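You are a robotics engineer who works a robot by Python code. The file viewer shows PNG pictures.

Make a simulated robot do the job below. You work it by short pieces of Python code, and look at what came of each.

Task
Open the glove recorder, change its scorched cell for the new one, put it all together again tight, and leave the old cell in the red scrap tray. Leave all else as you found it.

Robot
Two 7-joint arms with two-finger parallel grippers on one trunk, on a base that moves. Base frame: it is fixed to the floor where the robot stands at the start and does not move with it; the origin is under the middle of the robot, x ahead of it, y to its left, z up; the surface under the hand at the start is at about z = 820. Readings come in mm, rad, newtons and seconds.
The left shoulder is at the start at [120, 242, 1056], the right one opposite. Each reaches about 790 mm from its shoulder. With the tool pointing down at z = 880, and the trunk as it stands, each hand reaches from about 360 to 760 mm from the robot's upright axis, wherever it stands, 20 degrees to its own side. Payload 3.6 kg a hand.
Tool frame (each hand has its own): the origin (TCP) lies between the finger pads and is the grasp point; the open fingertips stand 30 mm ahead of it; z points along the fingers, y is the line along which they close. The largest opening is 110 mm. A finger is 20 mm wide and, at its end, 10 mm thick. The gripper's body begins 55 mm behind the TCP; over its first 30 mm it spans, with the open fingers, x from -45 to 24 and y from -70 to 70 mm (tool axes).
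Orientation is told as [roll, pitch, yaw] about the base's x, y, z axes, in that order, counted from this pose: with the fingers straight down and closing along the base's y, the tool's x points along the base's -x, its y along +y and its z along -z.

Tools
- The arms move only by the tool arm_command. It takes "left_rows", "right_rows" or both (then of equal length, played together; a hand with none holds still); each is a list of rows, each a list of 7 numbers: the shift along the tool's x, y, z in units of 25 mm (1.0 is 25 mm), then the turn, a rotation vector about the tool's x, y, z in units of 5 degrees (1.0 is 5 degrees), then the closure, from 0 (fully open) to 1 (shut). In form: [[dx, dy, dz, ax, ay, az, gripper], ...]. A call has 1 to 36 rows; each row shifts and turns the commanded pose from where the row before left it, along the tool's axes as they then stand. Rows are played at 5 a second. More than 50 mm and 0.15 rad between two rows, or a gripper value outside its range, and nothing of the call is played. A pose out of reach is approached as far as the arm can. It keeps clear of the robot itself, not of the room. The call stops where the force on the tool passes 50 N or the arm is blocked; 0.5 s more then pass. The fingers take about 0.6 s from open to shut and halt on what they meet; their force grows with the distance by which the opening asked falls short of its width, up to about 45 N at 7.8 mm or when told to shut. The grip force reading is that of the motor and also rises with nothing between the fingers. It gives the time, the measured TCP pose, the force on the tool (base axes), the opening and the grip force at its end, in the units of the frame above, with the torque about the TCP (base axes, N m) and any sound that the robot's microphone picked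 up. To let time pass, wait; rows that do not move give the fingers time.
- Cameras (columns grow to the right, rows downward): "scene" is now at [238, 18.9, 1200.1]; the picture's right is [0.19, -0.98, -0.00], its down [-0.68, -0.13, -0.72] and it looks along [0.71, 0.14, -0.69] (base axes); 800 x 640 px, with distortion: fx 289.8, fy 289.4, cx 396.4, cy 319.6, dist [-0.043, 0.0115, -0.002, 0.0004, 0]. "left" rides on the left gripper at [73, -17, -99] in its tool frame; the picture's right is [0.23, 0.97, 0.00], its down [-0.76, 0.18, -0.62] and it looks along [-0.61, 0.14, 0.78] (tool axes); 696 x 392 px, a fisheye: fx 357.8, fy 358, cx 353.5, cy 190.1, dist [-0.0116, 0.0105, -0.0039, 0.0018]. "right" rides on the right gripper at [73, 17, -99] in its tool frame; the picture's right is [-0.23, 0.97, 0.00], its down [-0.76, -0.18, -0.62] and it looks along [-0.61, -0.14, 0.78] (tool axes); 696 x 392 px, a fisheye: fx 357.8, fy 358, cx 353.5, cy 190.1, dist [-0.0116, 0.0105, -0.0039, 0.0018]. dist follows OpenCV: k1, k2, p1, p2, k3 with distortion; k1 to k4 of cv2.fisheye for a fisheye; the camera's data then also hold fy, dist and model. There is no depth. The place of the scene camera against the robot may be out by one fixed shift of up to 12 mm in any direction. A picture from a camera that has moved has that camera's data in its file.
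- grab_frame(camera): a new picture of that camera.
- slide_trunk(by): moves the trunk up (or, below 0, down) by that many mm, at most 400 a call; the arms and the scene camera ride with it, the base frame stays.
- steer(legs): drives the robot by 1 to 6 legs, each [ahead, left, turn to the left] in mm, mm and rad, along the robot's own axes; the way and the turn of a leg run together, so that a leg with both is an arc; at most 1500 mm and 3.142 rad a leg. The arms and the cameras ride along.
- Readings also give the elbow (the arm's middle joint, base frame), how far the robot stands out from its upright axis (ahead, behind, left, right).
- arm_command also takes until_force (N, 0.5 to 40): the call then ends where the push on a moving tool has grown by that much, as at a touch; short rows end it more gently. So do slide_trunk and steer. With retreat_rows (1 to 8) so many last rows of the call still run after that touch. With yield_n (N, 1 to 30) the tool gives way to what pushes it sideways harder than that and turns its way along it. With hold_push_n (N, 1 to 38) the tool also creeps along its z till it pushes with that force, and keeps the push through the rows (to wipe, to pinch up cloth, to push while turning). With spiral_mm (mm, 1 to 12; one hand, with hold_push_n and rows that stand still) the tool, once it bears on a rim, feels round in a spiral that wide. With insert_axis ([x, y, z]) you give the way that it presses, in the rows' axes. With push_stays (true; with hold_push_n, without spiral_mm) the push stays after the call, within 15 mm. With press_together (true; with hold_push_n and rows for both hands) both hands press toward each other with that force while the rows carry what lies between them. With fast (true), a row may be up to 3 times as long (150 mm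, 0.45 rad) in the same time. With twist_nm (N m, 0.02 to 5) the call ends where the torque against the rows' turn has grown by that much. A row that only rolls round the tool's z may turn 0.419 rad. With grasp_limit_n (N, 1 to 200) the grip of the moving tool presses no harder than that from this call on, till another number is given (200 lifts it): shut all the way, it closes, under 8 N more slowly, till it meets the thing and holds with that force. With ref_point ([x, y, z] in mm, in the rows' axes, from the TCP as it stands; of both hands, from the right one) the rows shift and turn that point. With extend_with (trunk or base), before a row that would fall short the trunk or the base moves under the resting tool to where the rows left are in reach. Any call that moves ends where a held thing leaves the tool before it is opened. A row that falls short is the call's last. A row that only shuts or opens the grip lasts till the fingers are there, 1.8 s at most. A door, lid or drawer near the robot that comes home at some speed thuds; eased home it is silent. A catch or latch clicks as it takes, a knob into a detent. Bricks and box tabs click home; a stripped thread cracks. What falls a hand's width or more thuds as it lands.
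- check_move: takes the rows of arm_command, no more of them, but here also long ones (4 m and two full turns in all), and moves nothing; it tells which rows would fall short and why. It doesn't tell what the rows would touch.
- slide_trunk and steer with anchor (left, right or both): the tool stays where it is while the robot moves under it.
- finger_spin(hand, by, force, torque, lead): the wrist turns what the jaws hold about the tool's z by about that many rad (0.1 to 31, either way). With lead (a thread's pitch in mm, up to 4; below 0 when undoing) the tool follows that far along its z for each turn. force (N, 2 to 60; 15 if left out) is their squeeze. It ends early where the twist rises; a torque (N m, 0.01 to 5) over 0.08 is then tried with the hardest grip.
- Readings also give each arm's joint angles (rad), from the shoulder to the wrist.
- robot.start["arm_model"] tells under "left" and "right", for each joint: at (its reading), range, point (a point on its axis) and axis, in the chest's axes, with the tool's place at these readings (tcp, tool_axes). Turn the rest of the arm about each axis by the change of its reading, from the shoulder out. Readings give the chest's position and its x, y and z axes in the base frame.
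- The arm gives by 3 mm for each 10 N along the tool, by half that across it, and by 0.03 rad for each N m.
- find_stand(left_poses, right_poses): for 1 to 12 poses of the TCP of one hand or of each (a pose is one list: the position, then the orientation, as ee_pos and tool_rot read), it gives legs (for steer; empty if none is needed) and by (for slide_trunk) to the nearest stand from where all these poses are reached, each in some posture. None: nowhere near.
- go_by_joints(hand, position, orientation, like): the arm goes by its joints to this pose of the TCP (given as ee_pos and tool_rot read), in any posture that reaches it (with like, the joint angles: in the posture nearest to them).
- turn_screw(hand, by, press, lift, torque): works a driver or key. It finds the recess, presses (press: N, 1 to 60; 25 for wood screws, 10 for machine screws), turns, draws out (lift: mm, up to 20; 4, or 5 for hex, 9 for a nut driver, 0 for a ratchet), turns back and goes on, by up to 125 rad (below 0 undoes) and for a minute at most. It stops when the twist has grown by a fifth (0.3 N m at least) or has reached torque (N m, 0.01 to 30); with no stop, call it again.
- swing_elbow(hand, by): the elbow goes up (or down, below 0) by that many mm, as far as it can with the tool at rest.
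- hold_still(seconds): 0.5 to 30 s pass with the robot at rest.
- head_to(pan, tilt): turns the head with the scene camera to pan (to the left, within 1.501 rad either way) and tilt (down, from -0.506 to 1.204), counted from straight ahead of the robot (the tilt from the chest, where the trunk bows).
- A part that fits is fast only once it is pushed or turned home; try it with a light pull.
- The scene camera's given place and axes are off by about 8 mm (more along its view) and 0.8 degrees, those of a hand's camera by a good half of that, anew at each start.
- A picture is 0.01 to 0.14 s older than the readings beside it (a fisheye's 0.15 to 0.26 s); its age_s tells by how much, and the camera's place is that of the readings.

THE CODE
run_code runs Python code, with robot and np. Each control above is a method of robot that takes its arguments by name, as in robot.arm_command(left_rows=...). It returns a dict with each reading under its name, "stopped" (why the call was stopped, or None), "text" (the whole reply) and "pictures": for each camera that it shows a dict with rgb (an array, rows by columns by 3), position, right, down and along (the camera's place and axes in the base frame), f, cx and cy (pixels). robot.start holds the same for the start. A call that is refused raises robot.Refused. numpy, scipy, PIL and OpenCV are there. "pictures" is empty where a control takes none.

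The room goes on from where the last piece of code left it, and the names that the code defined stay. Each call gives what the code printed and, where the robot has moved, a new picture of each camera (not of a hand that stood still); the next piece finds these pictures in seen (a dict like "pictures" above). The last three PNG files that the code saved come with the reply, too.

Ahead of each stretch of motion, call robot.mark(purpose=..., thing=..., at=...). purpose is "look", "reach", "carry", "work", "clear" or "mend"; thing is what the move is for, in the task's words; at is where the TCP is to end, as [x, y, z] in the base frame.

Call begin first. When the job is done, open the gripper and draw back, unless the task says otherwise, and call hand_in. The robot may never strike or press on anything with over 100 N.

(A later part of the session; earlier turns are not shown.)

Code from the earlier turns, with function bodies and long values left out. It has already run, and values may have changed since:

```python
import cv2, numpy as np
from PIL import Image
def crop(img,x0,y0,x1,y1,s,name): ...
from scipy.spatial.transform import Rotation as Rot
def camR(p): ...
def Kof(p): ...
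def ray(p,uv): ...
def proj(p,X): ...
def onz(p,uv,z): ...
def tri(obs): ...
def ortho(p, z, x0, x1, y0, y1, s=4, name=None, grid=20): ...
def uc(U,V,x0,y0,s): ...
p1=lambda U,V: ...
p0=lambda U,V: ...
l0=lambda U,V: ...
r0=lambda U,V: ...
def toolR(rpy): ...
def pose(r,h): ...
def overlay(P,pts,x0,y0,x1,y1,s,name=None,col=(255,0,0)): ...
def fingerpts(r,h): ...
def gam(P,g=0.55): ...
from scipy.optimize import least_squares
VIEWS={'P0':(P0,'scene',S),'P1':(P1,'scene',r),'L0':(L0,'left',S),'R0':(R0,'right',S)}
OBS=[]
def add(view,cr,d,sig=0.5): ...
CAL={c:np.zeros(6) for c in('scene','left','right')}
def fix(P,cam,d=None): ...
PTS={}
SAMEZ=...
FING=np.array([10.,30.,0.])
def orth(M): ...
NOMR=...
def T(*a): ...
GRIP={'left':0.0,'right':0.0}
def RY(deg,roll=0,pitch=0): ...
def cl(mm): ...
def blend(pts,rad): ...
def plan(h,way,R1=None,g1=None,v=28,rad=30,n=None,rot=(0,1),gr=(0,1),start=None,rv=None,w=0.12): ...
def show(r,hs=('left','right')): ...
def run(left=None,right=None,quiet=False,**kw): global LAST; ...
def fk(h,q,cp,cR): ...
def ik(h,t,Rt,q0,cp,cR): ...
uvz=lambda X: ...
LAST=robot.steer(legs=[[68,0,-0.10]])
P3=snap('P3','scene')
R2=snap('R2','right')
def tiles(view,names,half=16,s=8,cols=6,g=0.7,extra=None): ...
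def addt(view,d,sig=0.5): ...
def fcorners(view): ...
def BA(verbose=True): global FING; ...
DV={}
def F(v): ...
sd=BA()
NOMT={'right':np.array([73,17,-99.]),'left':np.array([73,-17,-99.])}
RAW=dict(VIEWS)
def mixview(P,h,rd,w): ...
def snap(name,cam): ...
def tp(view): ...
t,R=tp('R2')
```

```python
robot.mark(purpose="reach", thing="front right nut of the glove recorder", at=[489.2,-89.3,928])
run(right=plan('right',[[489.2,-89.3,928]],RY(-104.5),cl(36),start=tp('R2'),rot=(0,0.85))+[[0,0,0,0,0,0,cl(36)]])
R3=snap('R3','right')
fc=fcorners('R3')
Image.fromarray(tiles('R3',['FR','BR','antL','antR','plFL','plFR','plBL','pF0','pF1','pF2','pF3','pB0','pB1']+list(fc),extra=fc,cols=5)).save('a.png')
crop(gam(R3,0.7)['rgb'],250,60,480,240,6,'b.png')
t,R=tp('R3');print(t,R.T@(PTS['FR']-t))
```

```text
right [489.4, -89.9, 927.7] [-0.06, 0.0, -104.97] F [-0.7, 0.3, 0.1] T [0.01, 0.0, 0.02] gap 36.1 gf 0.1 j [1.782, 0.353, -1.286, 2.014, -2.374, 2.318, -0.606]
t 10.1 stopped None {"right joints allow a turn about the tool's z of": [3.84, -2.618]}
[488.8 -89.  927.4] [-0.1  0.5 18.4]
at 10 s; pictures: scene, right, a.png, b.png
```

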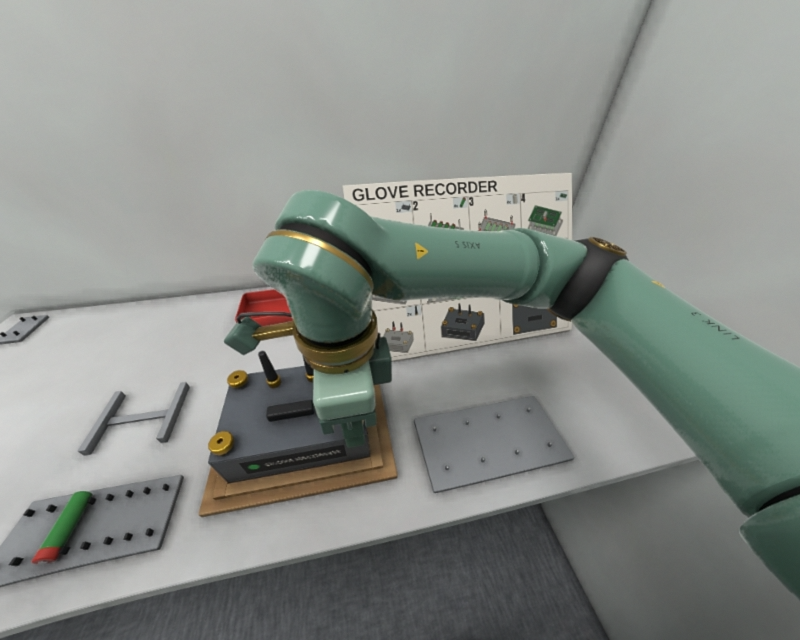

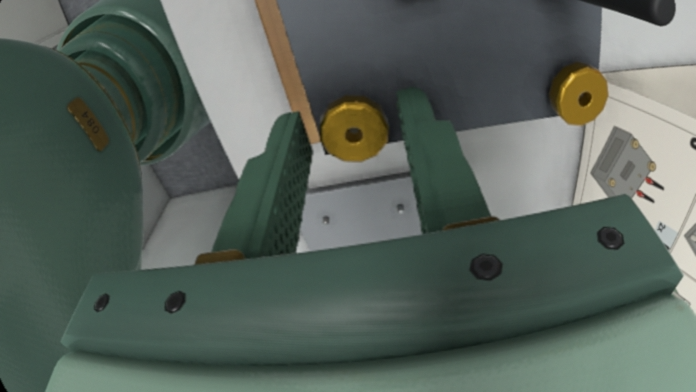

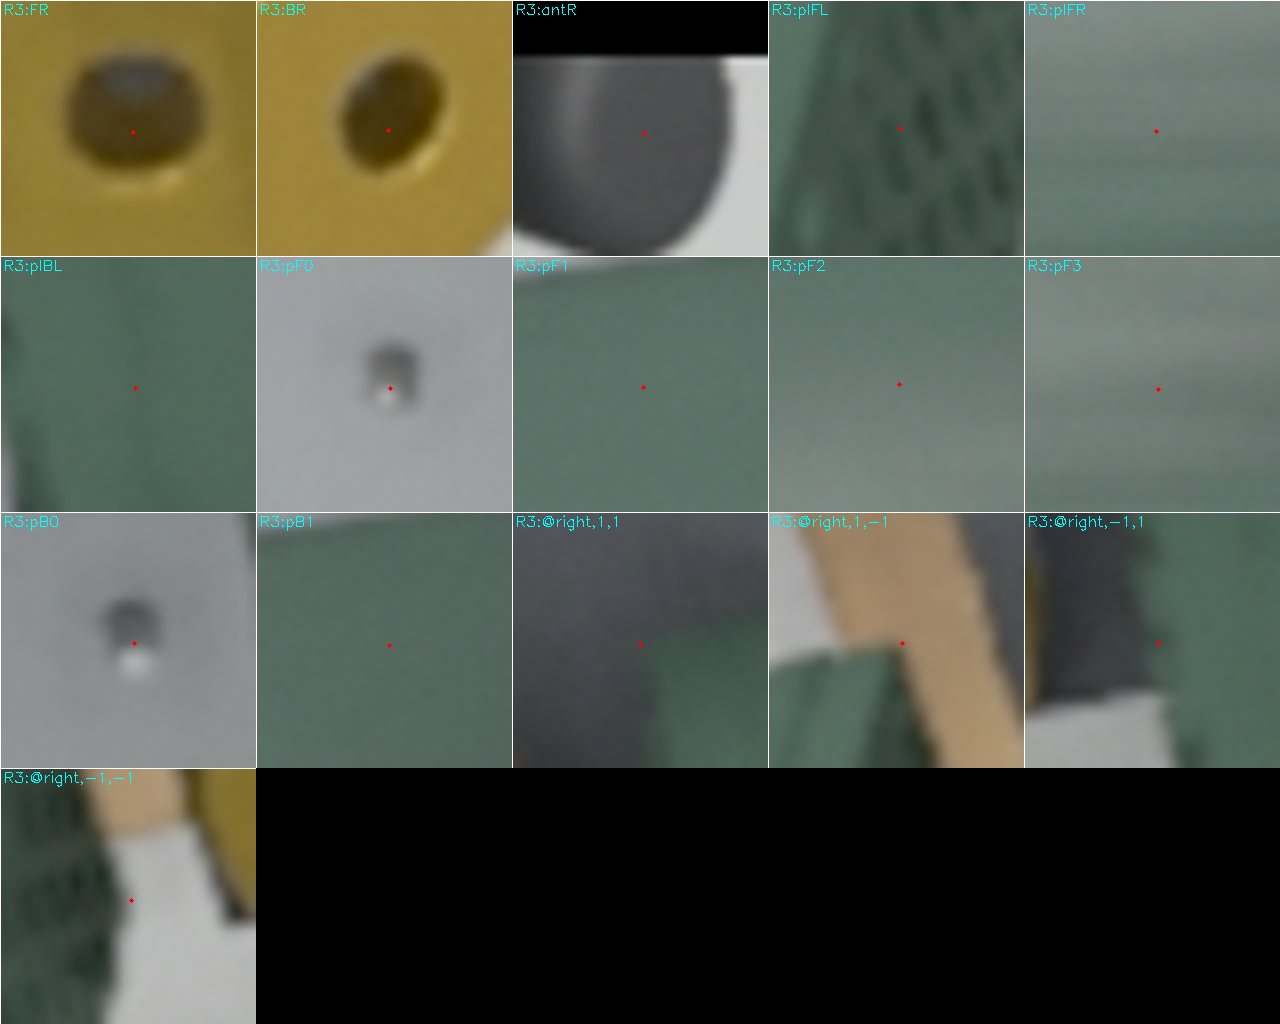

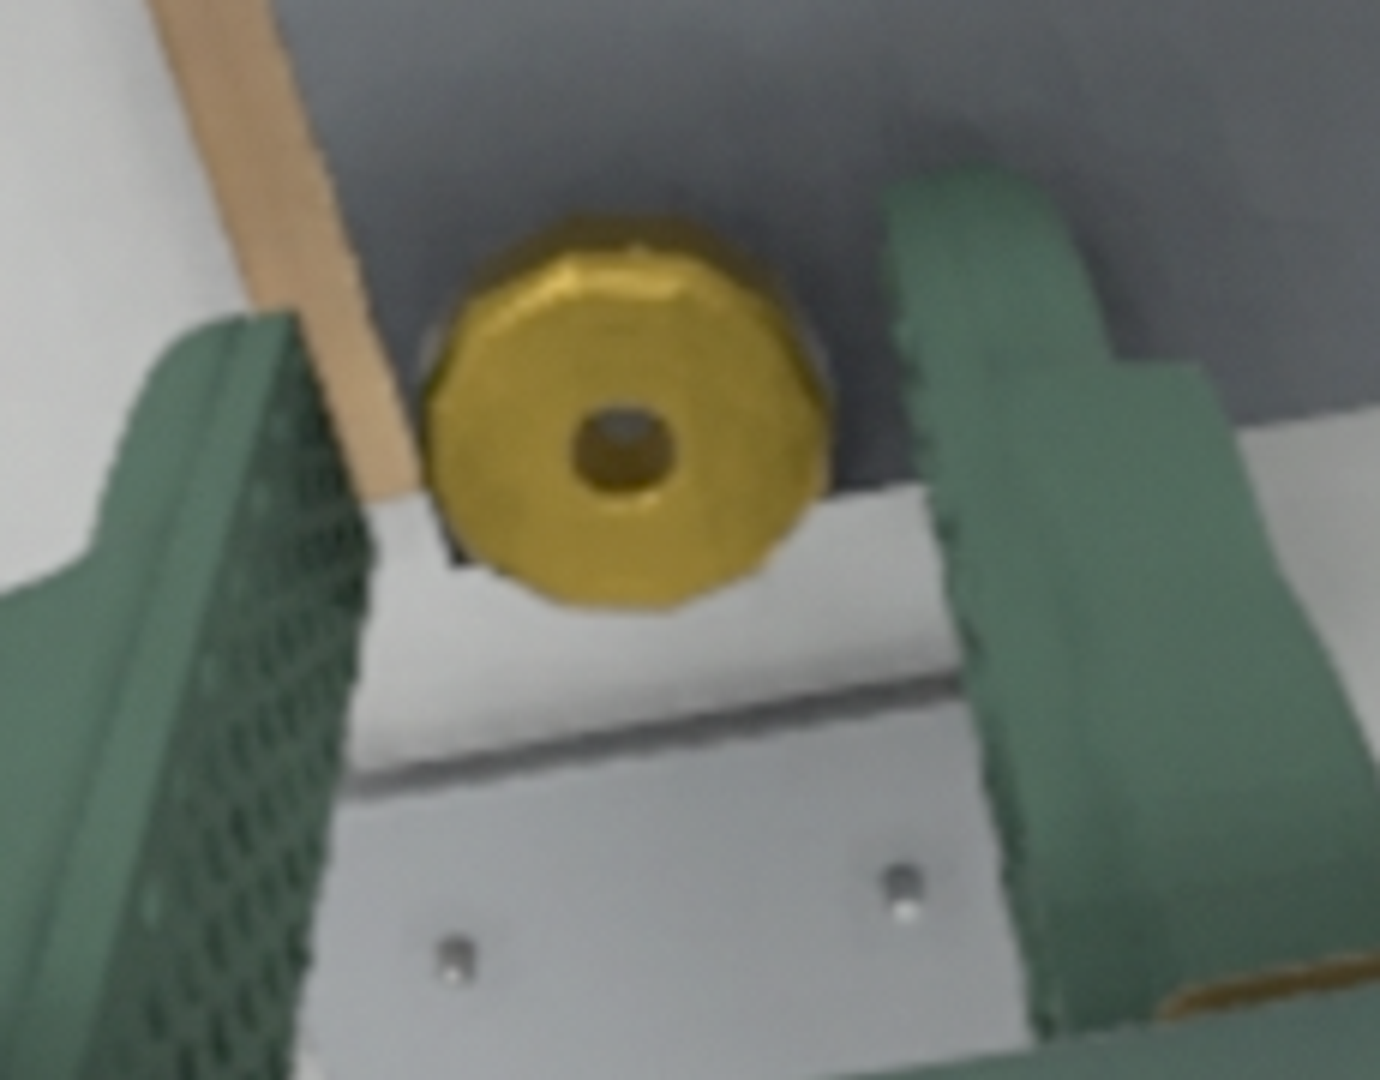

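```python
addt('R3',{'FR':(136,113),'BR':(392,116),'pF0':(391,379),'pB0':(132,639),'@right,1,1':(643,640),'@right,1,-1':(901,645),'@right,-1,-1':(127,897)})
sd=BA()
t,R=tp('R3');print(t,R.T@(PTS['FR']-t))
for k in('FR','FL','BL','BR','pB0','pB1','pB2','pF0','plFL'):print(k,PTS[k],sd[k])
```

```text
scene [-6.8 -9.1 -5.9] [-0.28, 0.47, 0.38] sd [1.5 1.7 1.5]
left [-1.7 -3.1 -1.4] [-0.37, -0.09, -0.19] sd [0.4 0.6 0.7]
right [ 0.9  4.1 10.3] [-0.27, -0.05, -0.49] sd [0.3 0.4 0.7]
fing [ 9.4 30.   0.7] cost 44.29928054314141
rms 0.34057869280059455
[('P0', '@right,-1,-1', [-0.5, -1.2]), ('P1', 'woodFL', [-0.2, 1.0])]
[488.6 -89.4 927.6] [ 0.4  0.7 18.9]
FR [489.4 -89.2 908.7] [0.3 0.4 0.8]
FL [527.4  53.6 908.7] [0.6 0.4 0.9]
BL [616.2  29.9 908.7] [0.7 0.5 0.9]
BR [ 578.  -112.9  908.7] [0.5 0.5 0.9]
pB0 [ 469.4 -198.7  828.9] [0.4 0.4 1. ]
pB1 [ 456.5 -247.   828.8] [0.5 0.6 1. ]
pB2 [ 443.6 -295.   828.8] [0.5 0.6 1. ]
pF0 [ 415.2 -184.2  828.8] [0.4 0.4 1. ]
plFL [ 399.2 -154.6  825.4] [0.5 0.5 1.1]
at 10 s; pictures: none, as the robot has not moved
```

```python
robot.mark(purpose="work", thing="front right nut of the glove recorder (undo)", at=[489.4,-89.2,928])
run(right=[[0.4/25,0.7/25,0,0,0,0,cl(30)],[0,0,0,0,0,0,1],[0,0,0,0,0,0,1],[0,0,0,0,0,0,1]])
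run(right=[[0,0,0,0,0,-0.4,1],[0,0,0,0,0,-0.4,1]])
print(LAST['text'])
```

```text
right [489.6, -89.3, 928.4] [-0.06, 0.0, -104.97] F [0.4, -2.4, 1.7] T [-0.01, 0.0, 0.03] gap 24.8 gf 44.9 j [1.785, 0.351, -1.286, 2.009, -2.374, 2.318, -0.607]
t 11.6 stopped None {'left_mean force': [-0.35, -0.2, -0.31], 'right_mean force': [-0.59, -2.3, 1.76], "right joints allow a turn about the tool's z of": [3.84, -2.618]}
right [489.6, -89.3, 928.4] [-0.11, -0.06, -101.07] F [0.4, -1.1, 2.2] T [0.0, -0.01, -0.09] gap 24.8 gf 45.3 j [1.794, 0.354, -1.297, 2.009, -2.356, 2.302, -0.665]
t 12.2 stopped None {"right joints allow a turn about the tool's z of": [4.014, -2.618]}
t: 12.2
left_ee_pos: [543.4, 285.0, 1010.5]
left_tool_rot: [0.002, 0.004, 0.612]
left_force: [0.1, -0.8, -0.3]
left_wrist_torque: [-0.03, 0.02, 0.01]
left_finger_gap: 109.7
left_grasp_force: 0.0
left_joint angles: [2.456, 1.206, -1.785, 2.025, -2.028, 2.246, -2.4]
left_elbow: [358.5, 497.0, 1127.6]
right_ee_pos: [489.6, -89.3, 928.4]
right_tool_rot: [-0.002, -0.001, -1.764]
right_force: [0.4, -1.1, 2.2]
right_wrist_torque: [0.0, -0.01, -0.09]
right_finger_gap: 24.8
right_grasp_force: 45.3
right_joint angles: [1.794, 0.354, -1.297, 2.009, -2.356, 2.302, -0.665]
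right_elbow: [456.0, -365.8, 1046.1]
right joints allow a turn about the tool's z of: [4.014, -2.618]
trunk travel left (down, up): [-175.0, 588.0]
robot x, y, heading: [70.9, -0.4, -0.097]
stands out: [501.0, 315.0, 592.0, 385.0]
chest position: [170.3, -13.3, 1062.2]
chest axes: [[0.9547, -0.0952, -0.2821], [0.0992, 0.9951, 0.0001], [0.2807, -0.0281, 0.9594]]
head pan, tilt: [-0.353, 0.702]
at 12 s; pictures: scene, right
```

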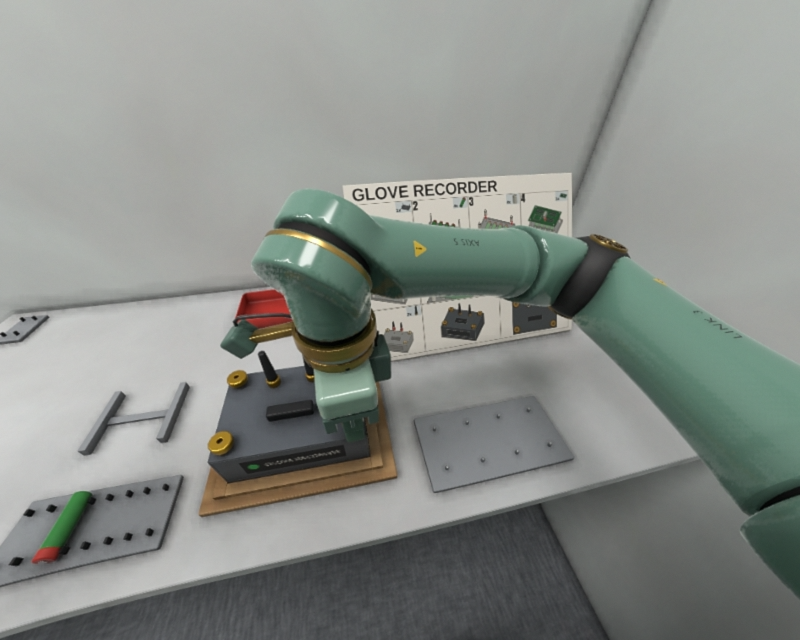

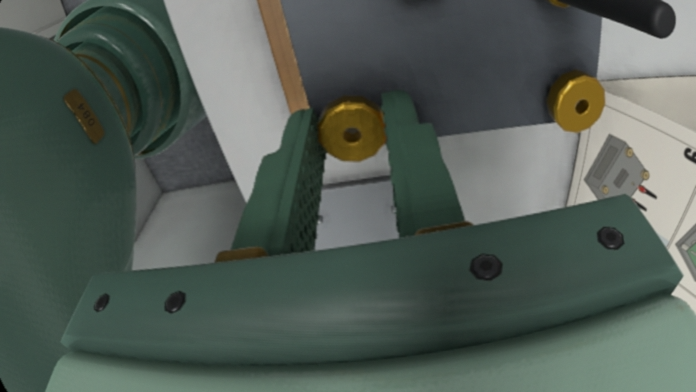

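```python
R4=snap('R4','right')
LAST=robot.finger_spin(hand='right',by=-12.6,force=20,torque=0.5,lead=-1.0)
print(LAST['text'])
R5=snap('R5','right')
crop(gam(R5,0.7)['rgb'],250,60,480,240,5,'b.png')
```

```text
t: 68.6
left_ee_pos: [543.4, 285.2, 1010.4]
left_tool_rot: [0.002, 0.005, 0.612]
left_force: [0.0, 0.5, -0.3]
left_mean force: [-0.03, -0.26, -0.02]
left_wrist_torque: [-0.01, -0.02, -0.01]
left_finger_gap: 109.7
left_grasp_force: 0.0
left_joint angles: [2.456, 1.206, -1.785, 2.025, -2.028, 2.246, -2.4]
left_elbow: [355.4, 491.7, 1127.2]
right_ee_pos: [490.2, -88.0, 931.9]
right_tool_rot: [0.001, 0.002, -1.723]
right_force: [-1.1, -0.6, 0.9]
right_mean force: [-0.3, -0.21, -0.24]
right_wrist_torque: [0.04, 0.02, -0.01]
right_finger_gap: 38.8
right_grasp_force: 0.1
right_joint angles: [2.115, 0.387, -1.62, 2.011, -1.909, 1.827, -0.482]
right_elbow: [443.4, -375.5, 1131.5]
trunk travel left (down, up): [-175.0, 588.0]
robot x, y, heading: [71.0, -0.5, -0.097]
stands out: [501.0, 315.0, 592.0, 388.0]
chest position: [170.4, -13.1, 1062.2]
chest axes: [[0.9547, -0.0952, -0.2821], [0.0992, 0.9951, -0.0001], [0.2807, -0.0279, 0.9594]]
head pan, tilt: [-0.353, 0.702]
fingers rolled: -12.601
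strokes: 6
at 69 s; pictures: scene, right, b.png
```

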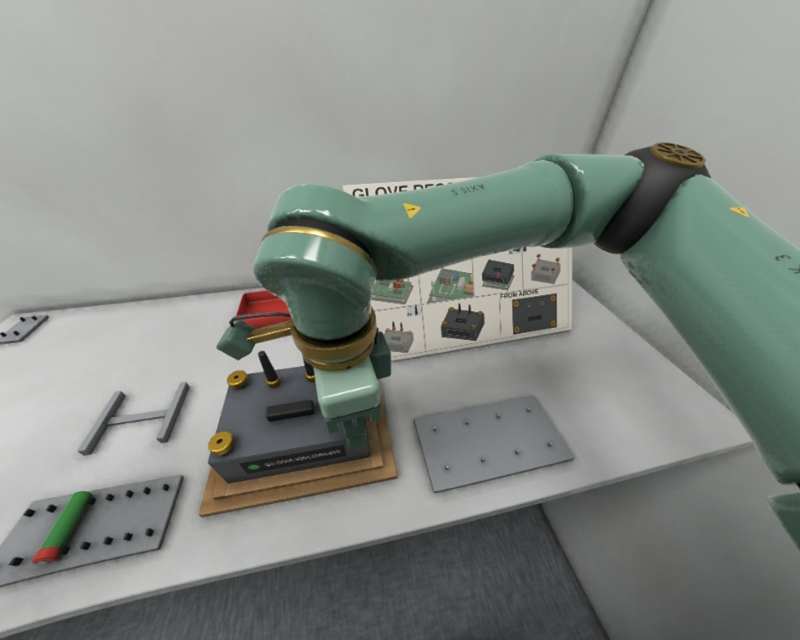

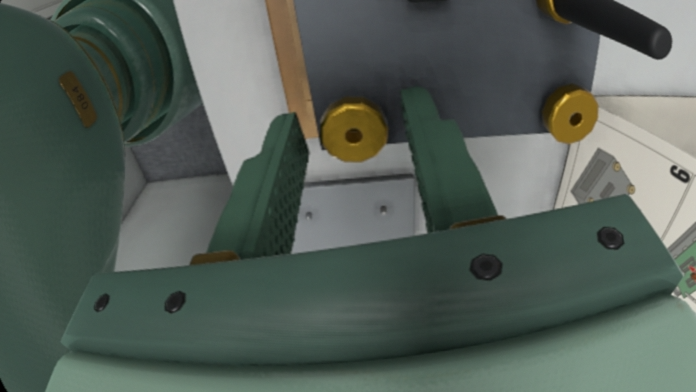

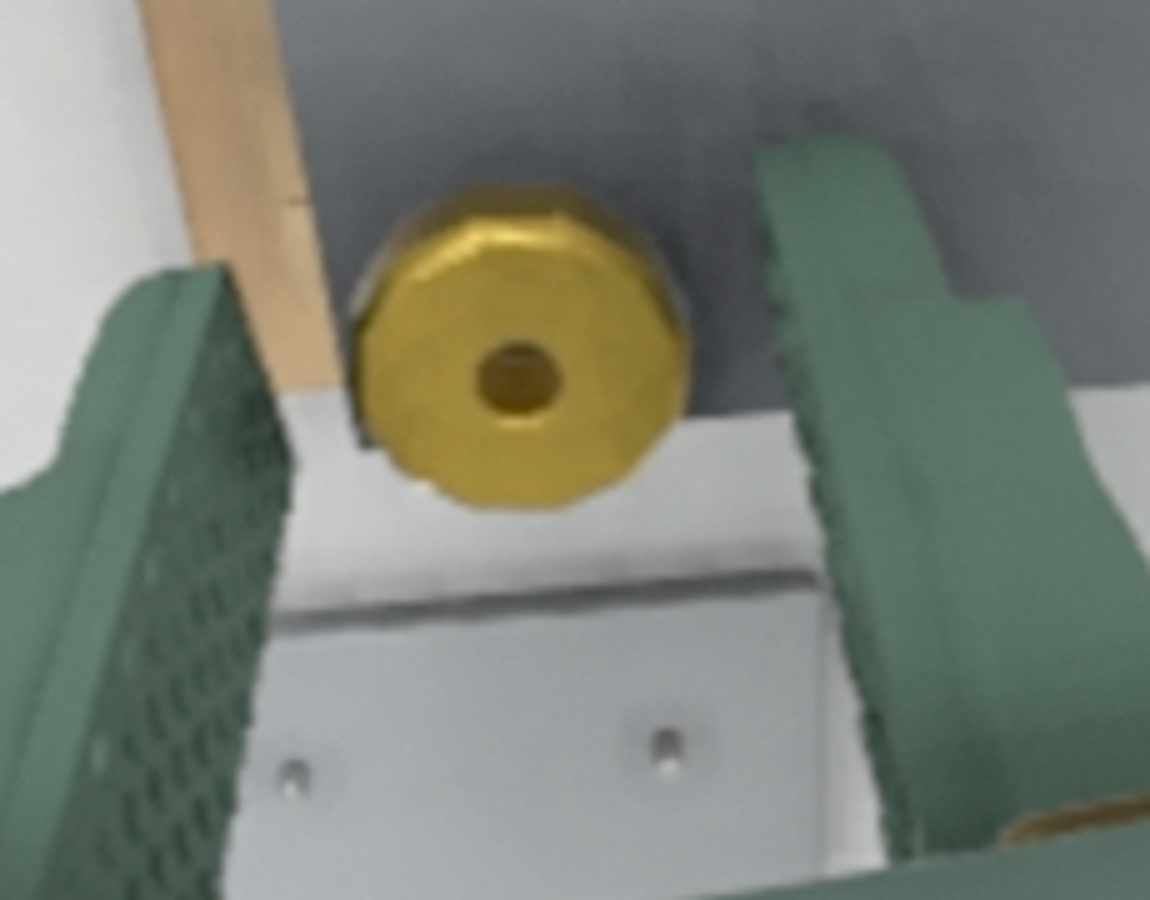

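```python
def axisz(view,uv,xy):
    P=F(view);d=ray(P,uv)[0];o=P['position'];s=((np.array(xy)-o[:2])@d[:2])/(d[:2]@d[:2]);return o+s*d
print(axisz('R5',uc(518,380,250,60,5),PTS['FR'][:2]), tp('R5')[0])
LAST=robot.finger_spin(hand='right',by=-25,force=20,torque=0.5,lead=-1.5)
show(LAST,['right']);print(LAST['right_elbow'])
R6=snap('R6','right')
crop(gam(R6,0.7)['rgb'],250,40,480,220,5,'b.png')
```

```text
[489.7 -89.3 909.6] [489.7 -87.9 931.3]
right [487.8, -88.7, 937.2] [0.23, 0.06, 21.43] F [1.3, 0.0, -0.8] T [-0.02, 0.0, 0.02] gap 25.0 gf 17.2 j [2.272, 0.374, -1.765, 2.005, -1.724, 1.651, -2.55]
t 101.8 stopped it has come off its thread and is still held {'fingers rolled': -8.378, 'strokes': 4}
[431.9, -374.6, 1170.1]
at 102 s; pictures: scene, right, b.png
```

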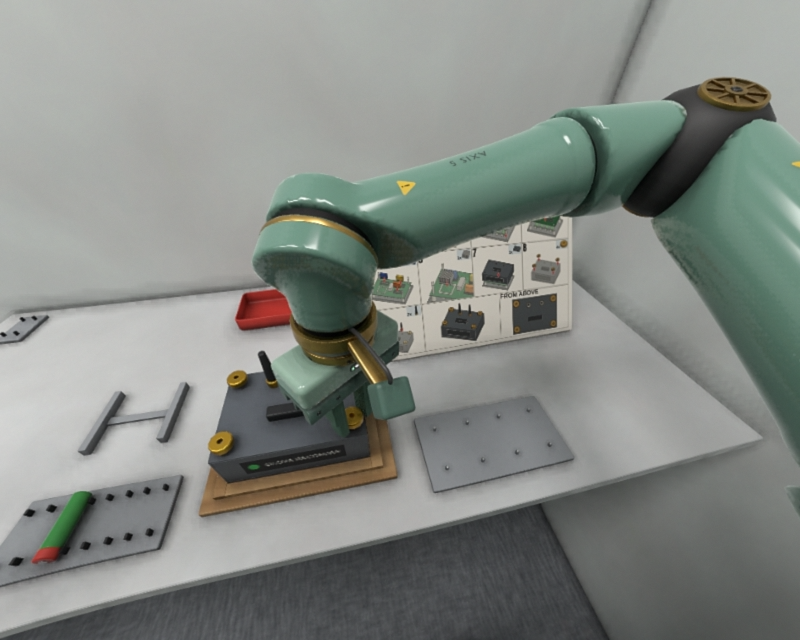

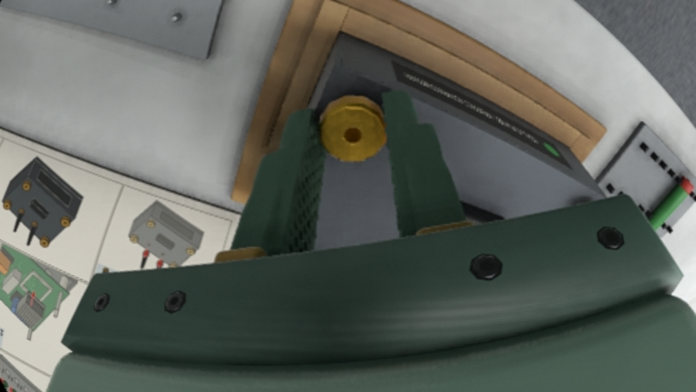

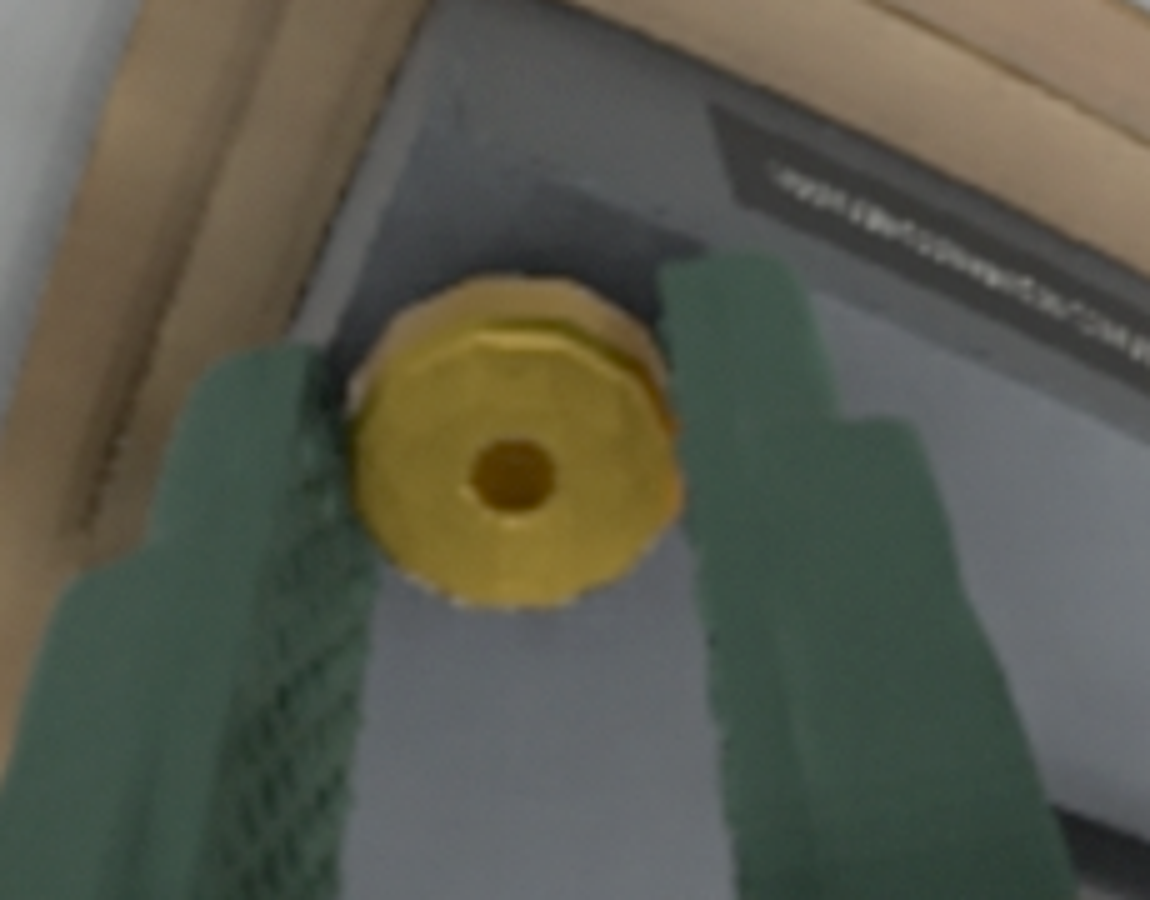

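```python
GRIP['right']=1.0
for k in('pF1','pB2','pF0'):
    print(k,robot.check_move(right_rows=plan('right',[[488,-89,965],[*PTS[k][:2],965],[*PTS[k][:2],860]],RY(-40)))['text'])
```

```text
pF1 every row is in reach
pB2 every row is in reach
pF0 every row is in reach
at 102 s; pictures: scene
```

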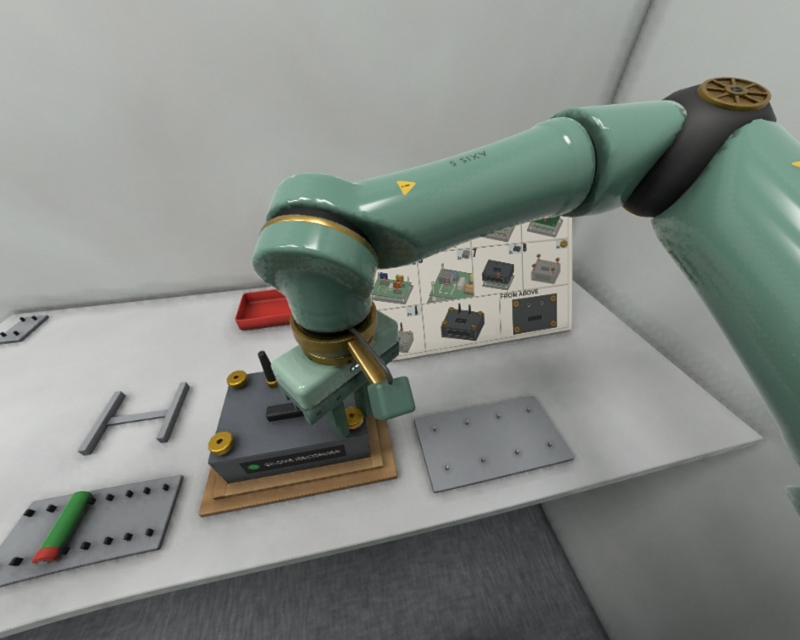

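```python
robot.mark(purpose="carry", thing="front right nut to a peg of the parking plate", at=[*PTS['pF0'][:2],860])
t,R=pose(LAST,'right');t[:2]=PTS['FR'][:2]
run(right=plan('right',[[t[0],t[1],968],[*PTS['pF0'][:2],950],[*PTS['pF0'][:2],895]],RY(-45),start=(t,R),rad=[18,40],rot=(0.1,0.9))+[[0,0,0,0,0,0,1]])
print(LAST['right_elbow'])
R7=snap('R7','right');P4=snap('P4','scene')
Image.fromarray(tiles('R7',['BR','cbFR','plFL','plFR','plBL','pF0','pF1','pF2','pF3','pB0','pB1','pB2','pB3'],cols=5)).save('a.png')
crop(P4['rgb'],320,385,385,450,12,'b.png')
```

```text
right [414.2, -184.0, 896.6] [0.0, 0.0, -44.92] F [-0.4, -0.1, 0.3] T [0.01, -0.01, -0.01] gap 24.6 gf 43.3 j [2.196, 0.74, -1.794, 2.438, -1.902, 1.663, -1.306]
t 105.6 stopped None {"right joints allow a turn about the tool's z of": [4.887, -1.745]}
[377.8, -467.9, 1133.7]
at 106 s; pictures: scene, right, a.png, b.png
```

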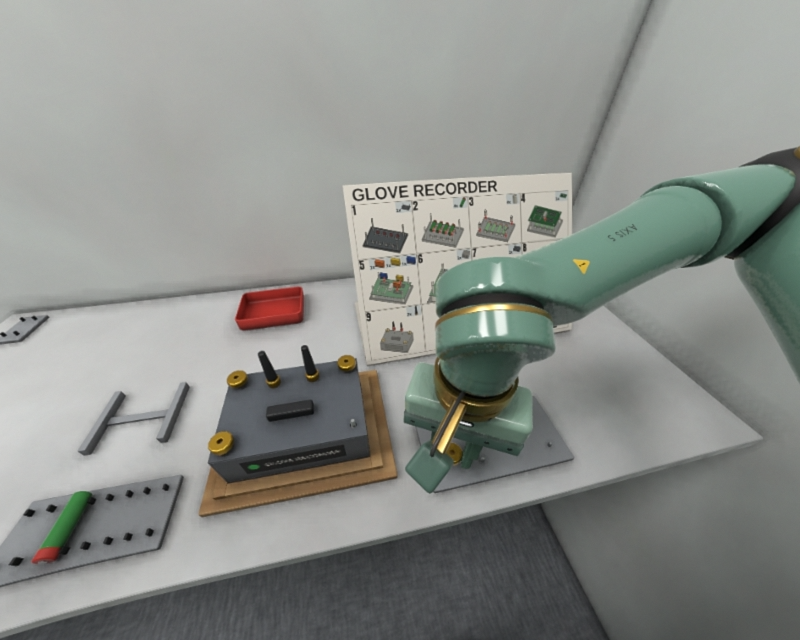

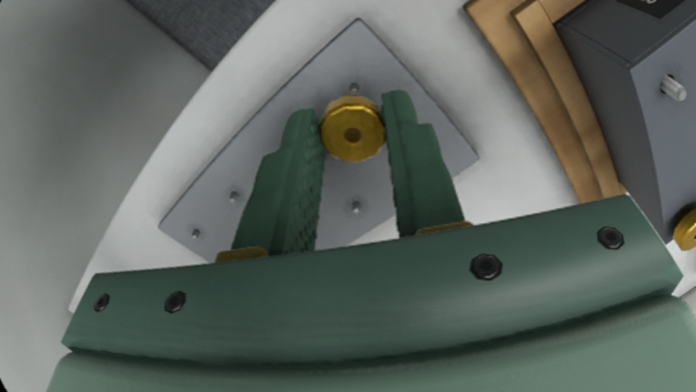

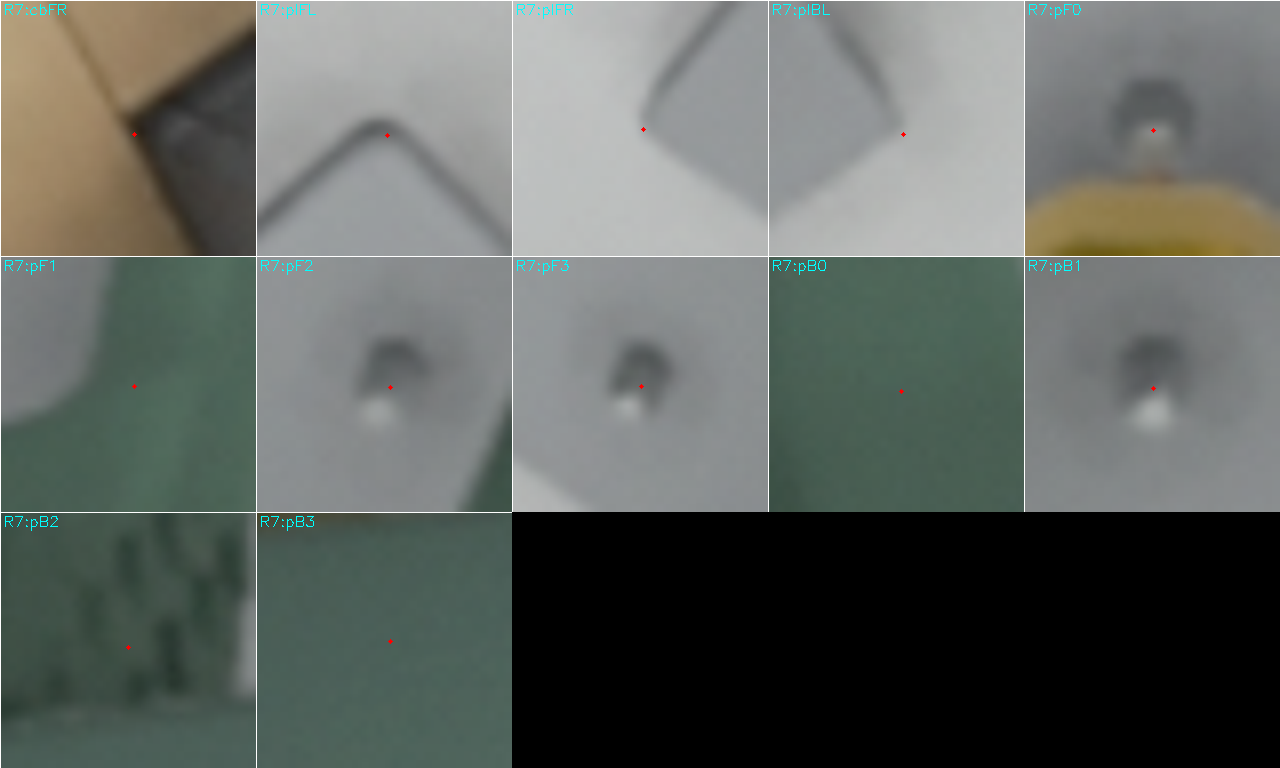

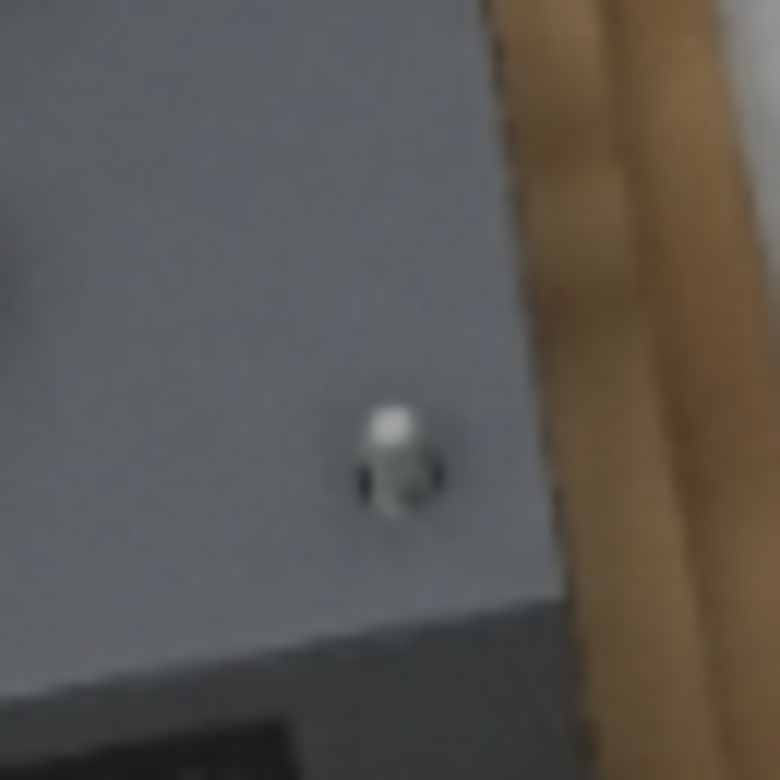

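```python
addt('R7',{'cbFR':(128,122),'plFL':(380,131),'plFR':(640,127),'plBL':(906,130),'pF0':(1153,125),'pF2':(388,384),'pF3':(639,383),'pB1':(1152,384)})
def pnp(view,sp=0.7,sr=0.001):
    P,c,rd=VIEWS[view];ob=[o for o in OBS if o[0]==view and o[1] in PTS]
    W=np.array([PTS[o[1]] for o in ob]);uv=np.array([o[2] for o in ob]);sg=np.array([o[3] for o in ob])[:,None]
    f=lambda d:np.r_[((proj(fix(P,c,CAL[c]+d),W)-uv)/sg).ravel(),d/np.r_[[sp]*3,[sr]*3]]
    s=least_squares(f,np.zeros(6),loss='soft_l1',x_scale=[1,1,1,.002,.002,.002]);DV[view]=s.x
    print(view,'dv',s.x[:3],'rms',np.sqrt(np.mean(np.sum((proj(F(view),W)-uv)**2,1))).round(2))
def intool(view,uv,z):
    t,R=tp(view);P=F(view);o=R.T@(P['position']-t);d=R.T@ray(P,uv)[0];return o+d*(z-o[2])/d[2]
pnp('R7')
nut=intool('R7',uc(513,476,250,40,5),19);print('nut in tool',nut)
t,R=tp('R7');print(t,R.T@(PTS['pF0']-t))
tgt=PTS['pF0']-R@np.r_[nut[:2],0]
run(right=plan('right',[[*tgt[:2],872]],RY(-45),start=(t,R),v=12))
run(right=[[0,0,3/25,0,0,0,1]]*5,until_force=4)
R8=snap('R8','right')
```

```text
R7 dv [0.2 0.3 0.1] rms 0.4
nut in tool [ 0.5  0.2 19. ]
[ 414.5 -183.5  895.9] [-1.  -0.  67.1]
right [416.0, -186.0, 871.2] [0.0, 0.0, -45.26] F [-0.1, 0.7, -0.9] T [0.02, 0.01, 0.02] gap 24.6 gf 43.5 j [2.145, 0.738, -1.841, 2.44, -1.977, 1.628, -1.272]
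t 106.4 stopped None {"right joints allow a turn about the tool's z of": [4.887, -1.745]}
right [416.3, -186.0, 867.9] [0.0, 0.0, -45.26] F [-0.2, 0.8, 0.5] T [0.0, 0.02, 0.0] gap 24.6 gf 42.6 j [2.135, 0.735, -1.847, 2.44, -1.988, 1.623, -1.265]
t 107.5 stopped stopped in row 3 (right hand): the force on the tool changed by as much as was asked; the commanded pose now lies on the row's line, as far along as the tool got {"right joints allow a turn about the tool's z of": [4.887, -1.745], 'stopped in row 3 (right hand)': "the force on the tool changed by as much as was asked; the commanded pose now lies on the row's line, as far along as the tool got"}
at 108 s; pictures: scene, right
```

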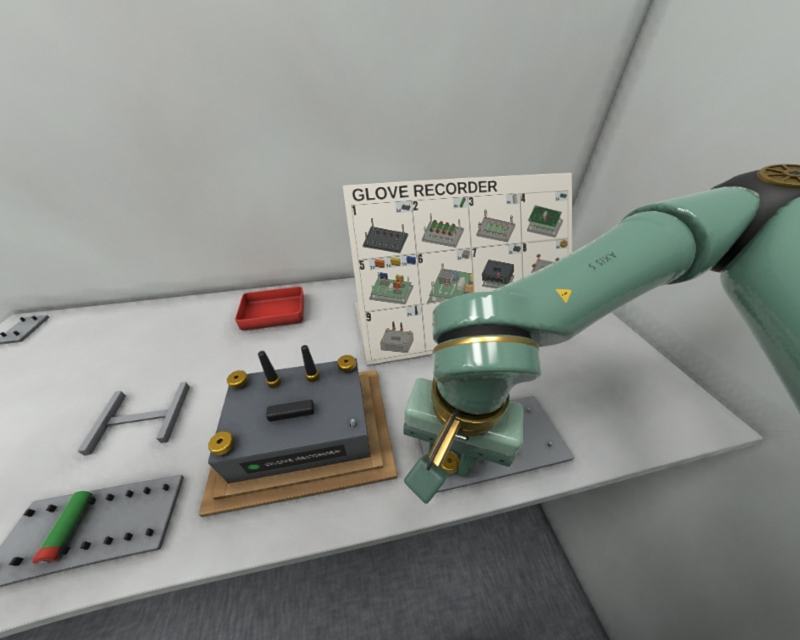

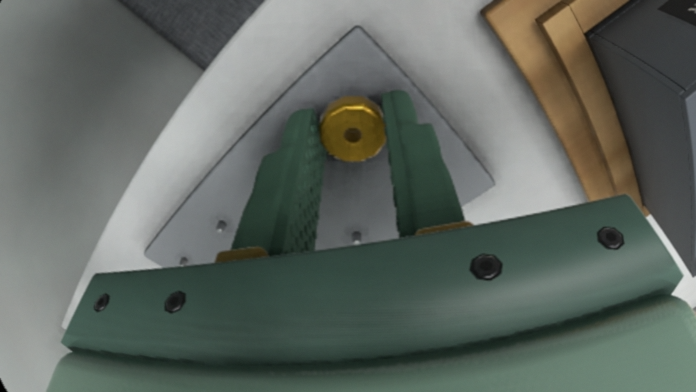

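```python
Image.fromarray(tiles('R8',['cbFR','plFL','plFR','plBL','pF2','pF3','pB1'],cols=4)).save('a.png')
crop(gam(R8,0.7)['rgb'],250,40,480,220,5,'b.png')
P5=snap('P5','scene');crop(gam(P5)['rgb'],420,430,490,500,12,'c.png')
print(tp('R8')[0],tgt,RAW['R8'][0]['position']-pose(LAST,'right')[1]@NOMT['right'])
```

```text
[ 416.1 -185.2  868.4] [ 415.4 -184.8  828.8] [ 416.1 -184.   868.8]
at 108 s; pictures: a.png, b.png, c.png
```

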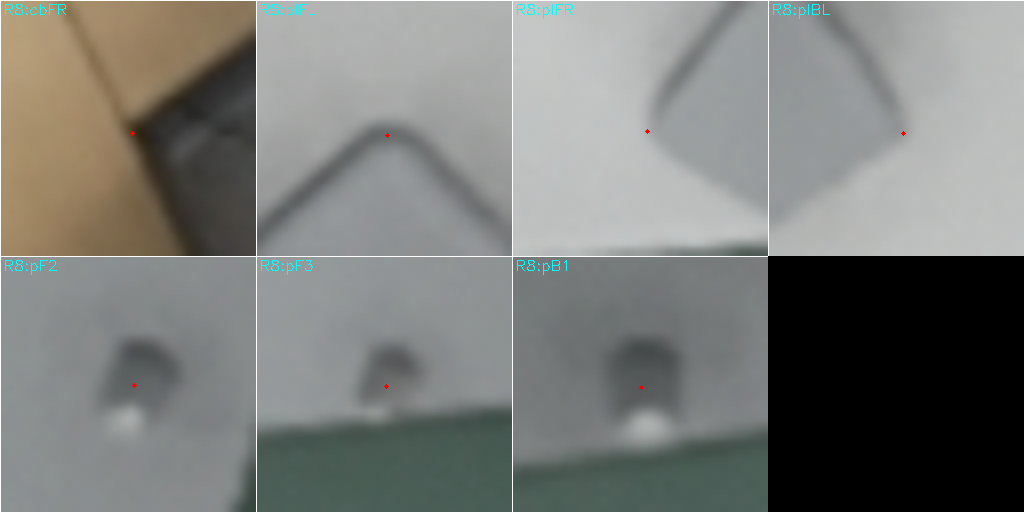

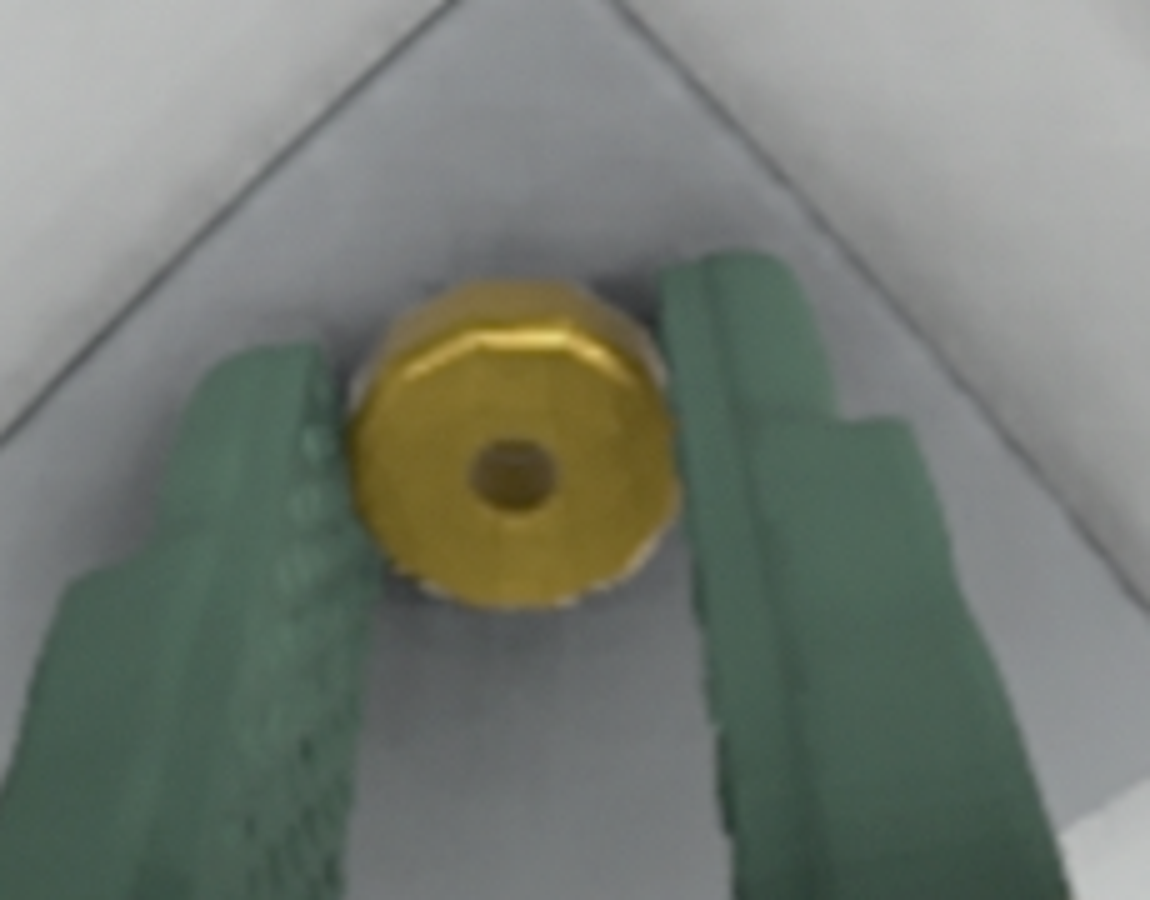

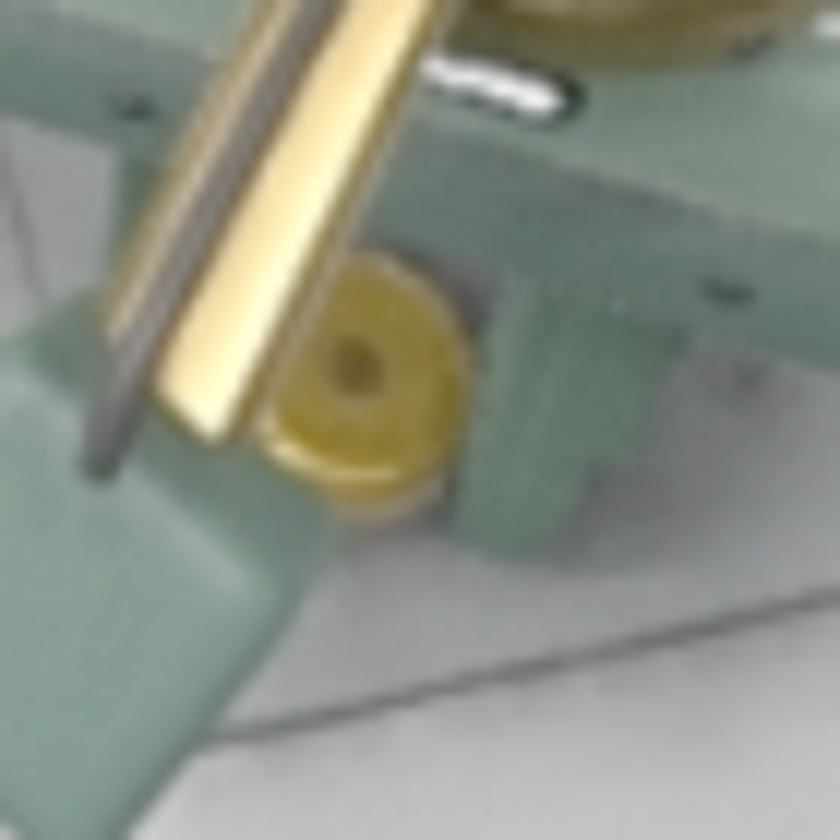

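```python
addt('R8',{'cbFR':(130,126),'plFL':(387,135),'plFR':(648,129),'plBL':(908,131),'pF2':(137,388),'pF3':(388,385),'pB1':(645,391)})
pnp('R8');t,R=tp('R8');e=R.T@(PTS['pF0']-t)-nut;print(t,e)
run(right=[[e[0]/25,e[1]/25,0,0,0,0,1]]+[[0,0,2/25,0,0,0,1]]*6,until_force=7)
R9=snap('R9','right')
```

```text
R8 dv [-0.   0.1  0. ] rms 0.45
[ 416.1 -185.3  868.4] [ 0.9 -0.1 20.6]
right [415.2, -184.3, 862.6] [0.0, 0.0, -45.26] F [-1.5, 0.4, 1.0] T [0.02, 0.04, -0.01] gap 24.6 gf 43.0 j [2.121, 0.73, -1.857, 2.442, -2.007, 1.616, -1.253]
t 109.5 stopped stopped in row 7 (right hand): the force on the tool changed by as much as was asked; the commanded pose now lies on the row's line, as far along as the tool got {"right joints allow a turn about the tool's z of": [4.887, -1.745], 'stopped in row 7 (right hand)': "the force on the tool changed by as much as was asked; the commanded pose now lies on the row's line, as far along as the tool got"}
at 109 s; pictures: scene, right
```

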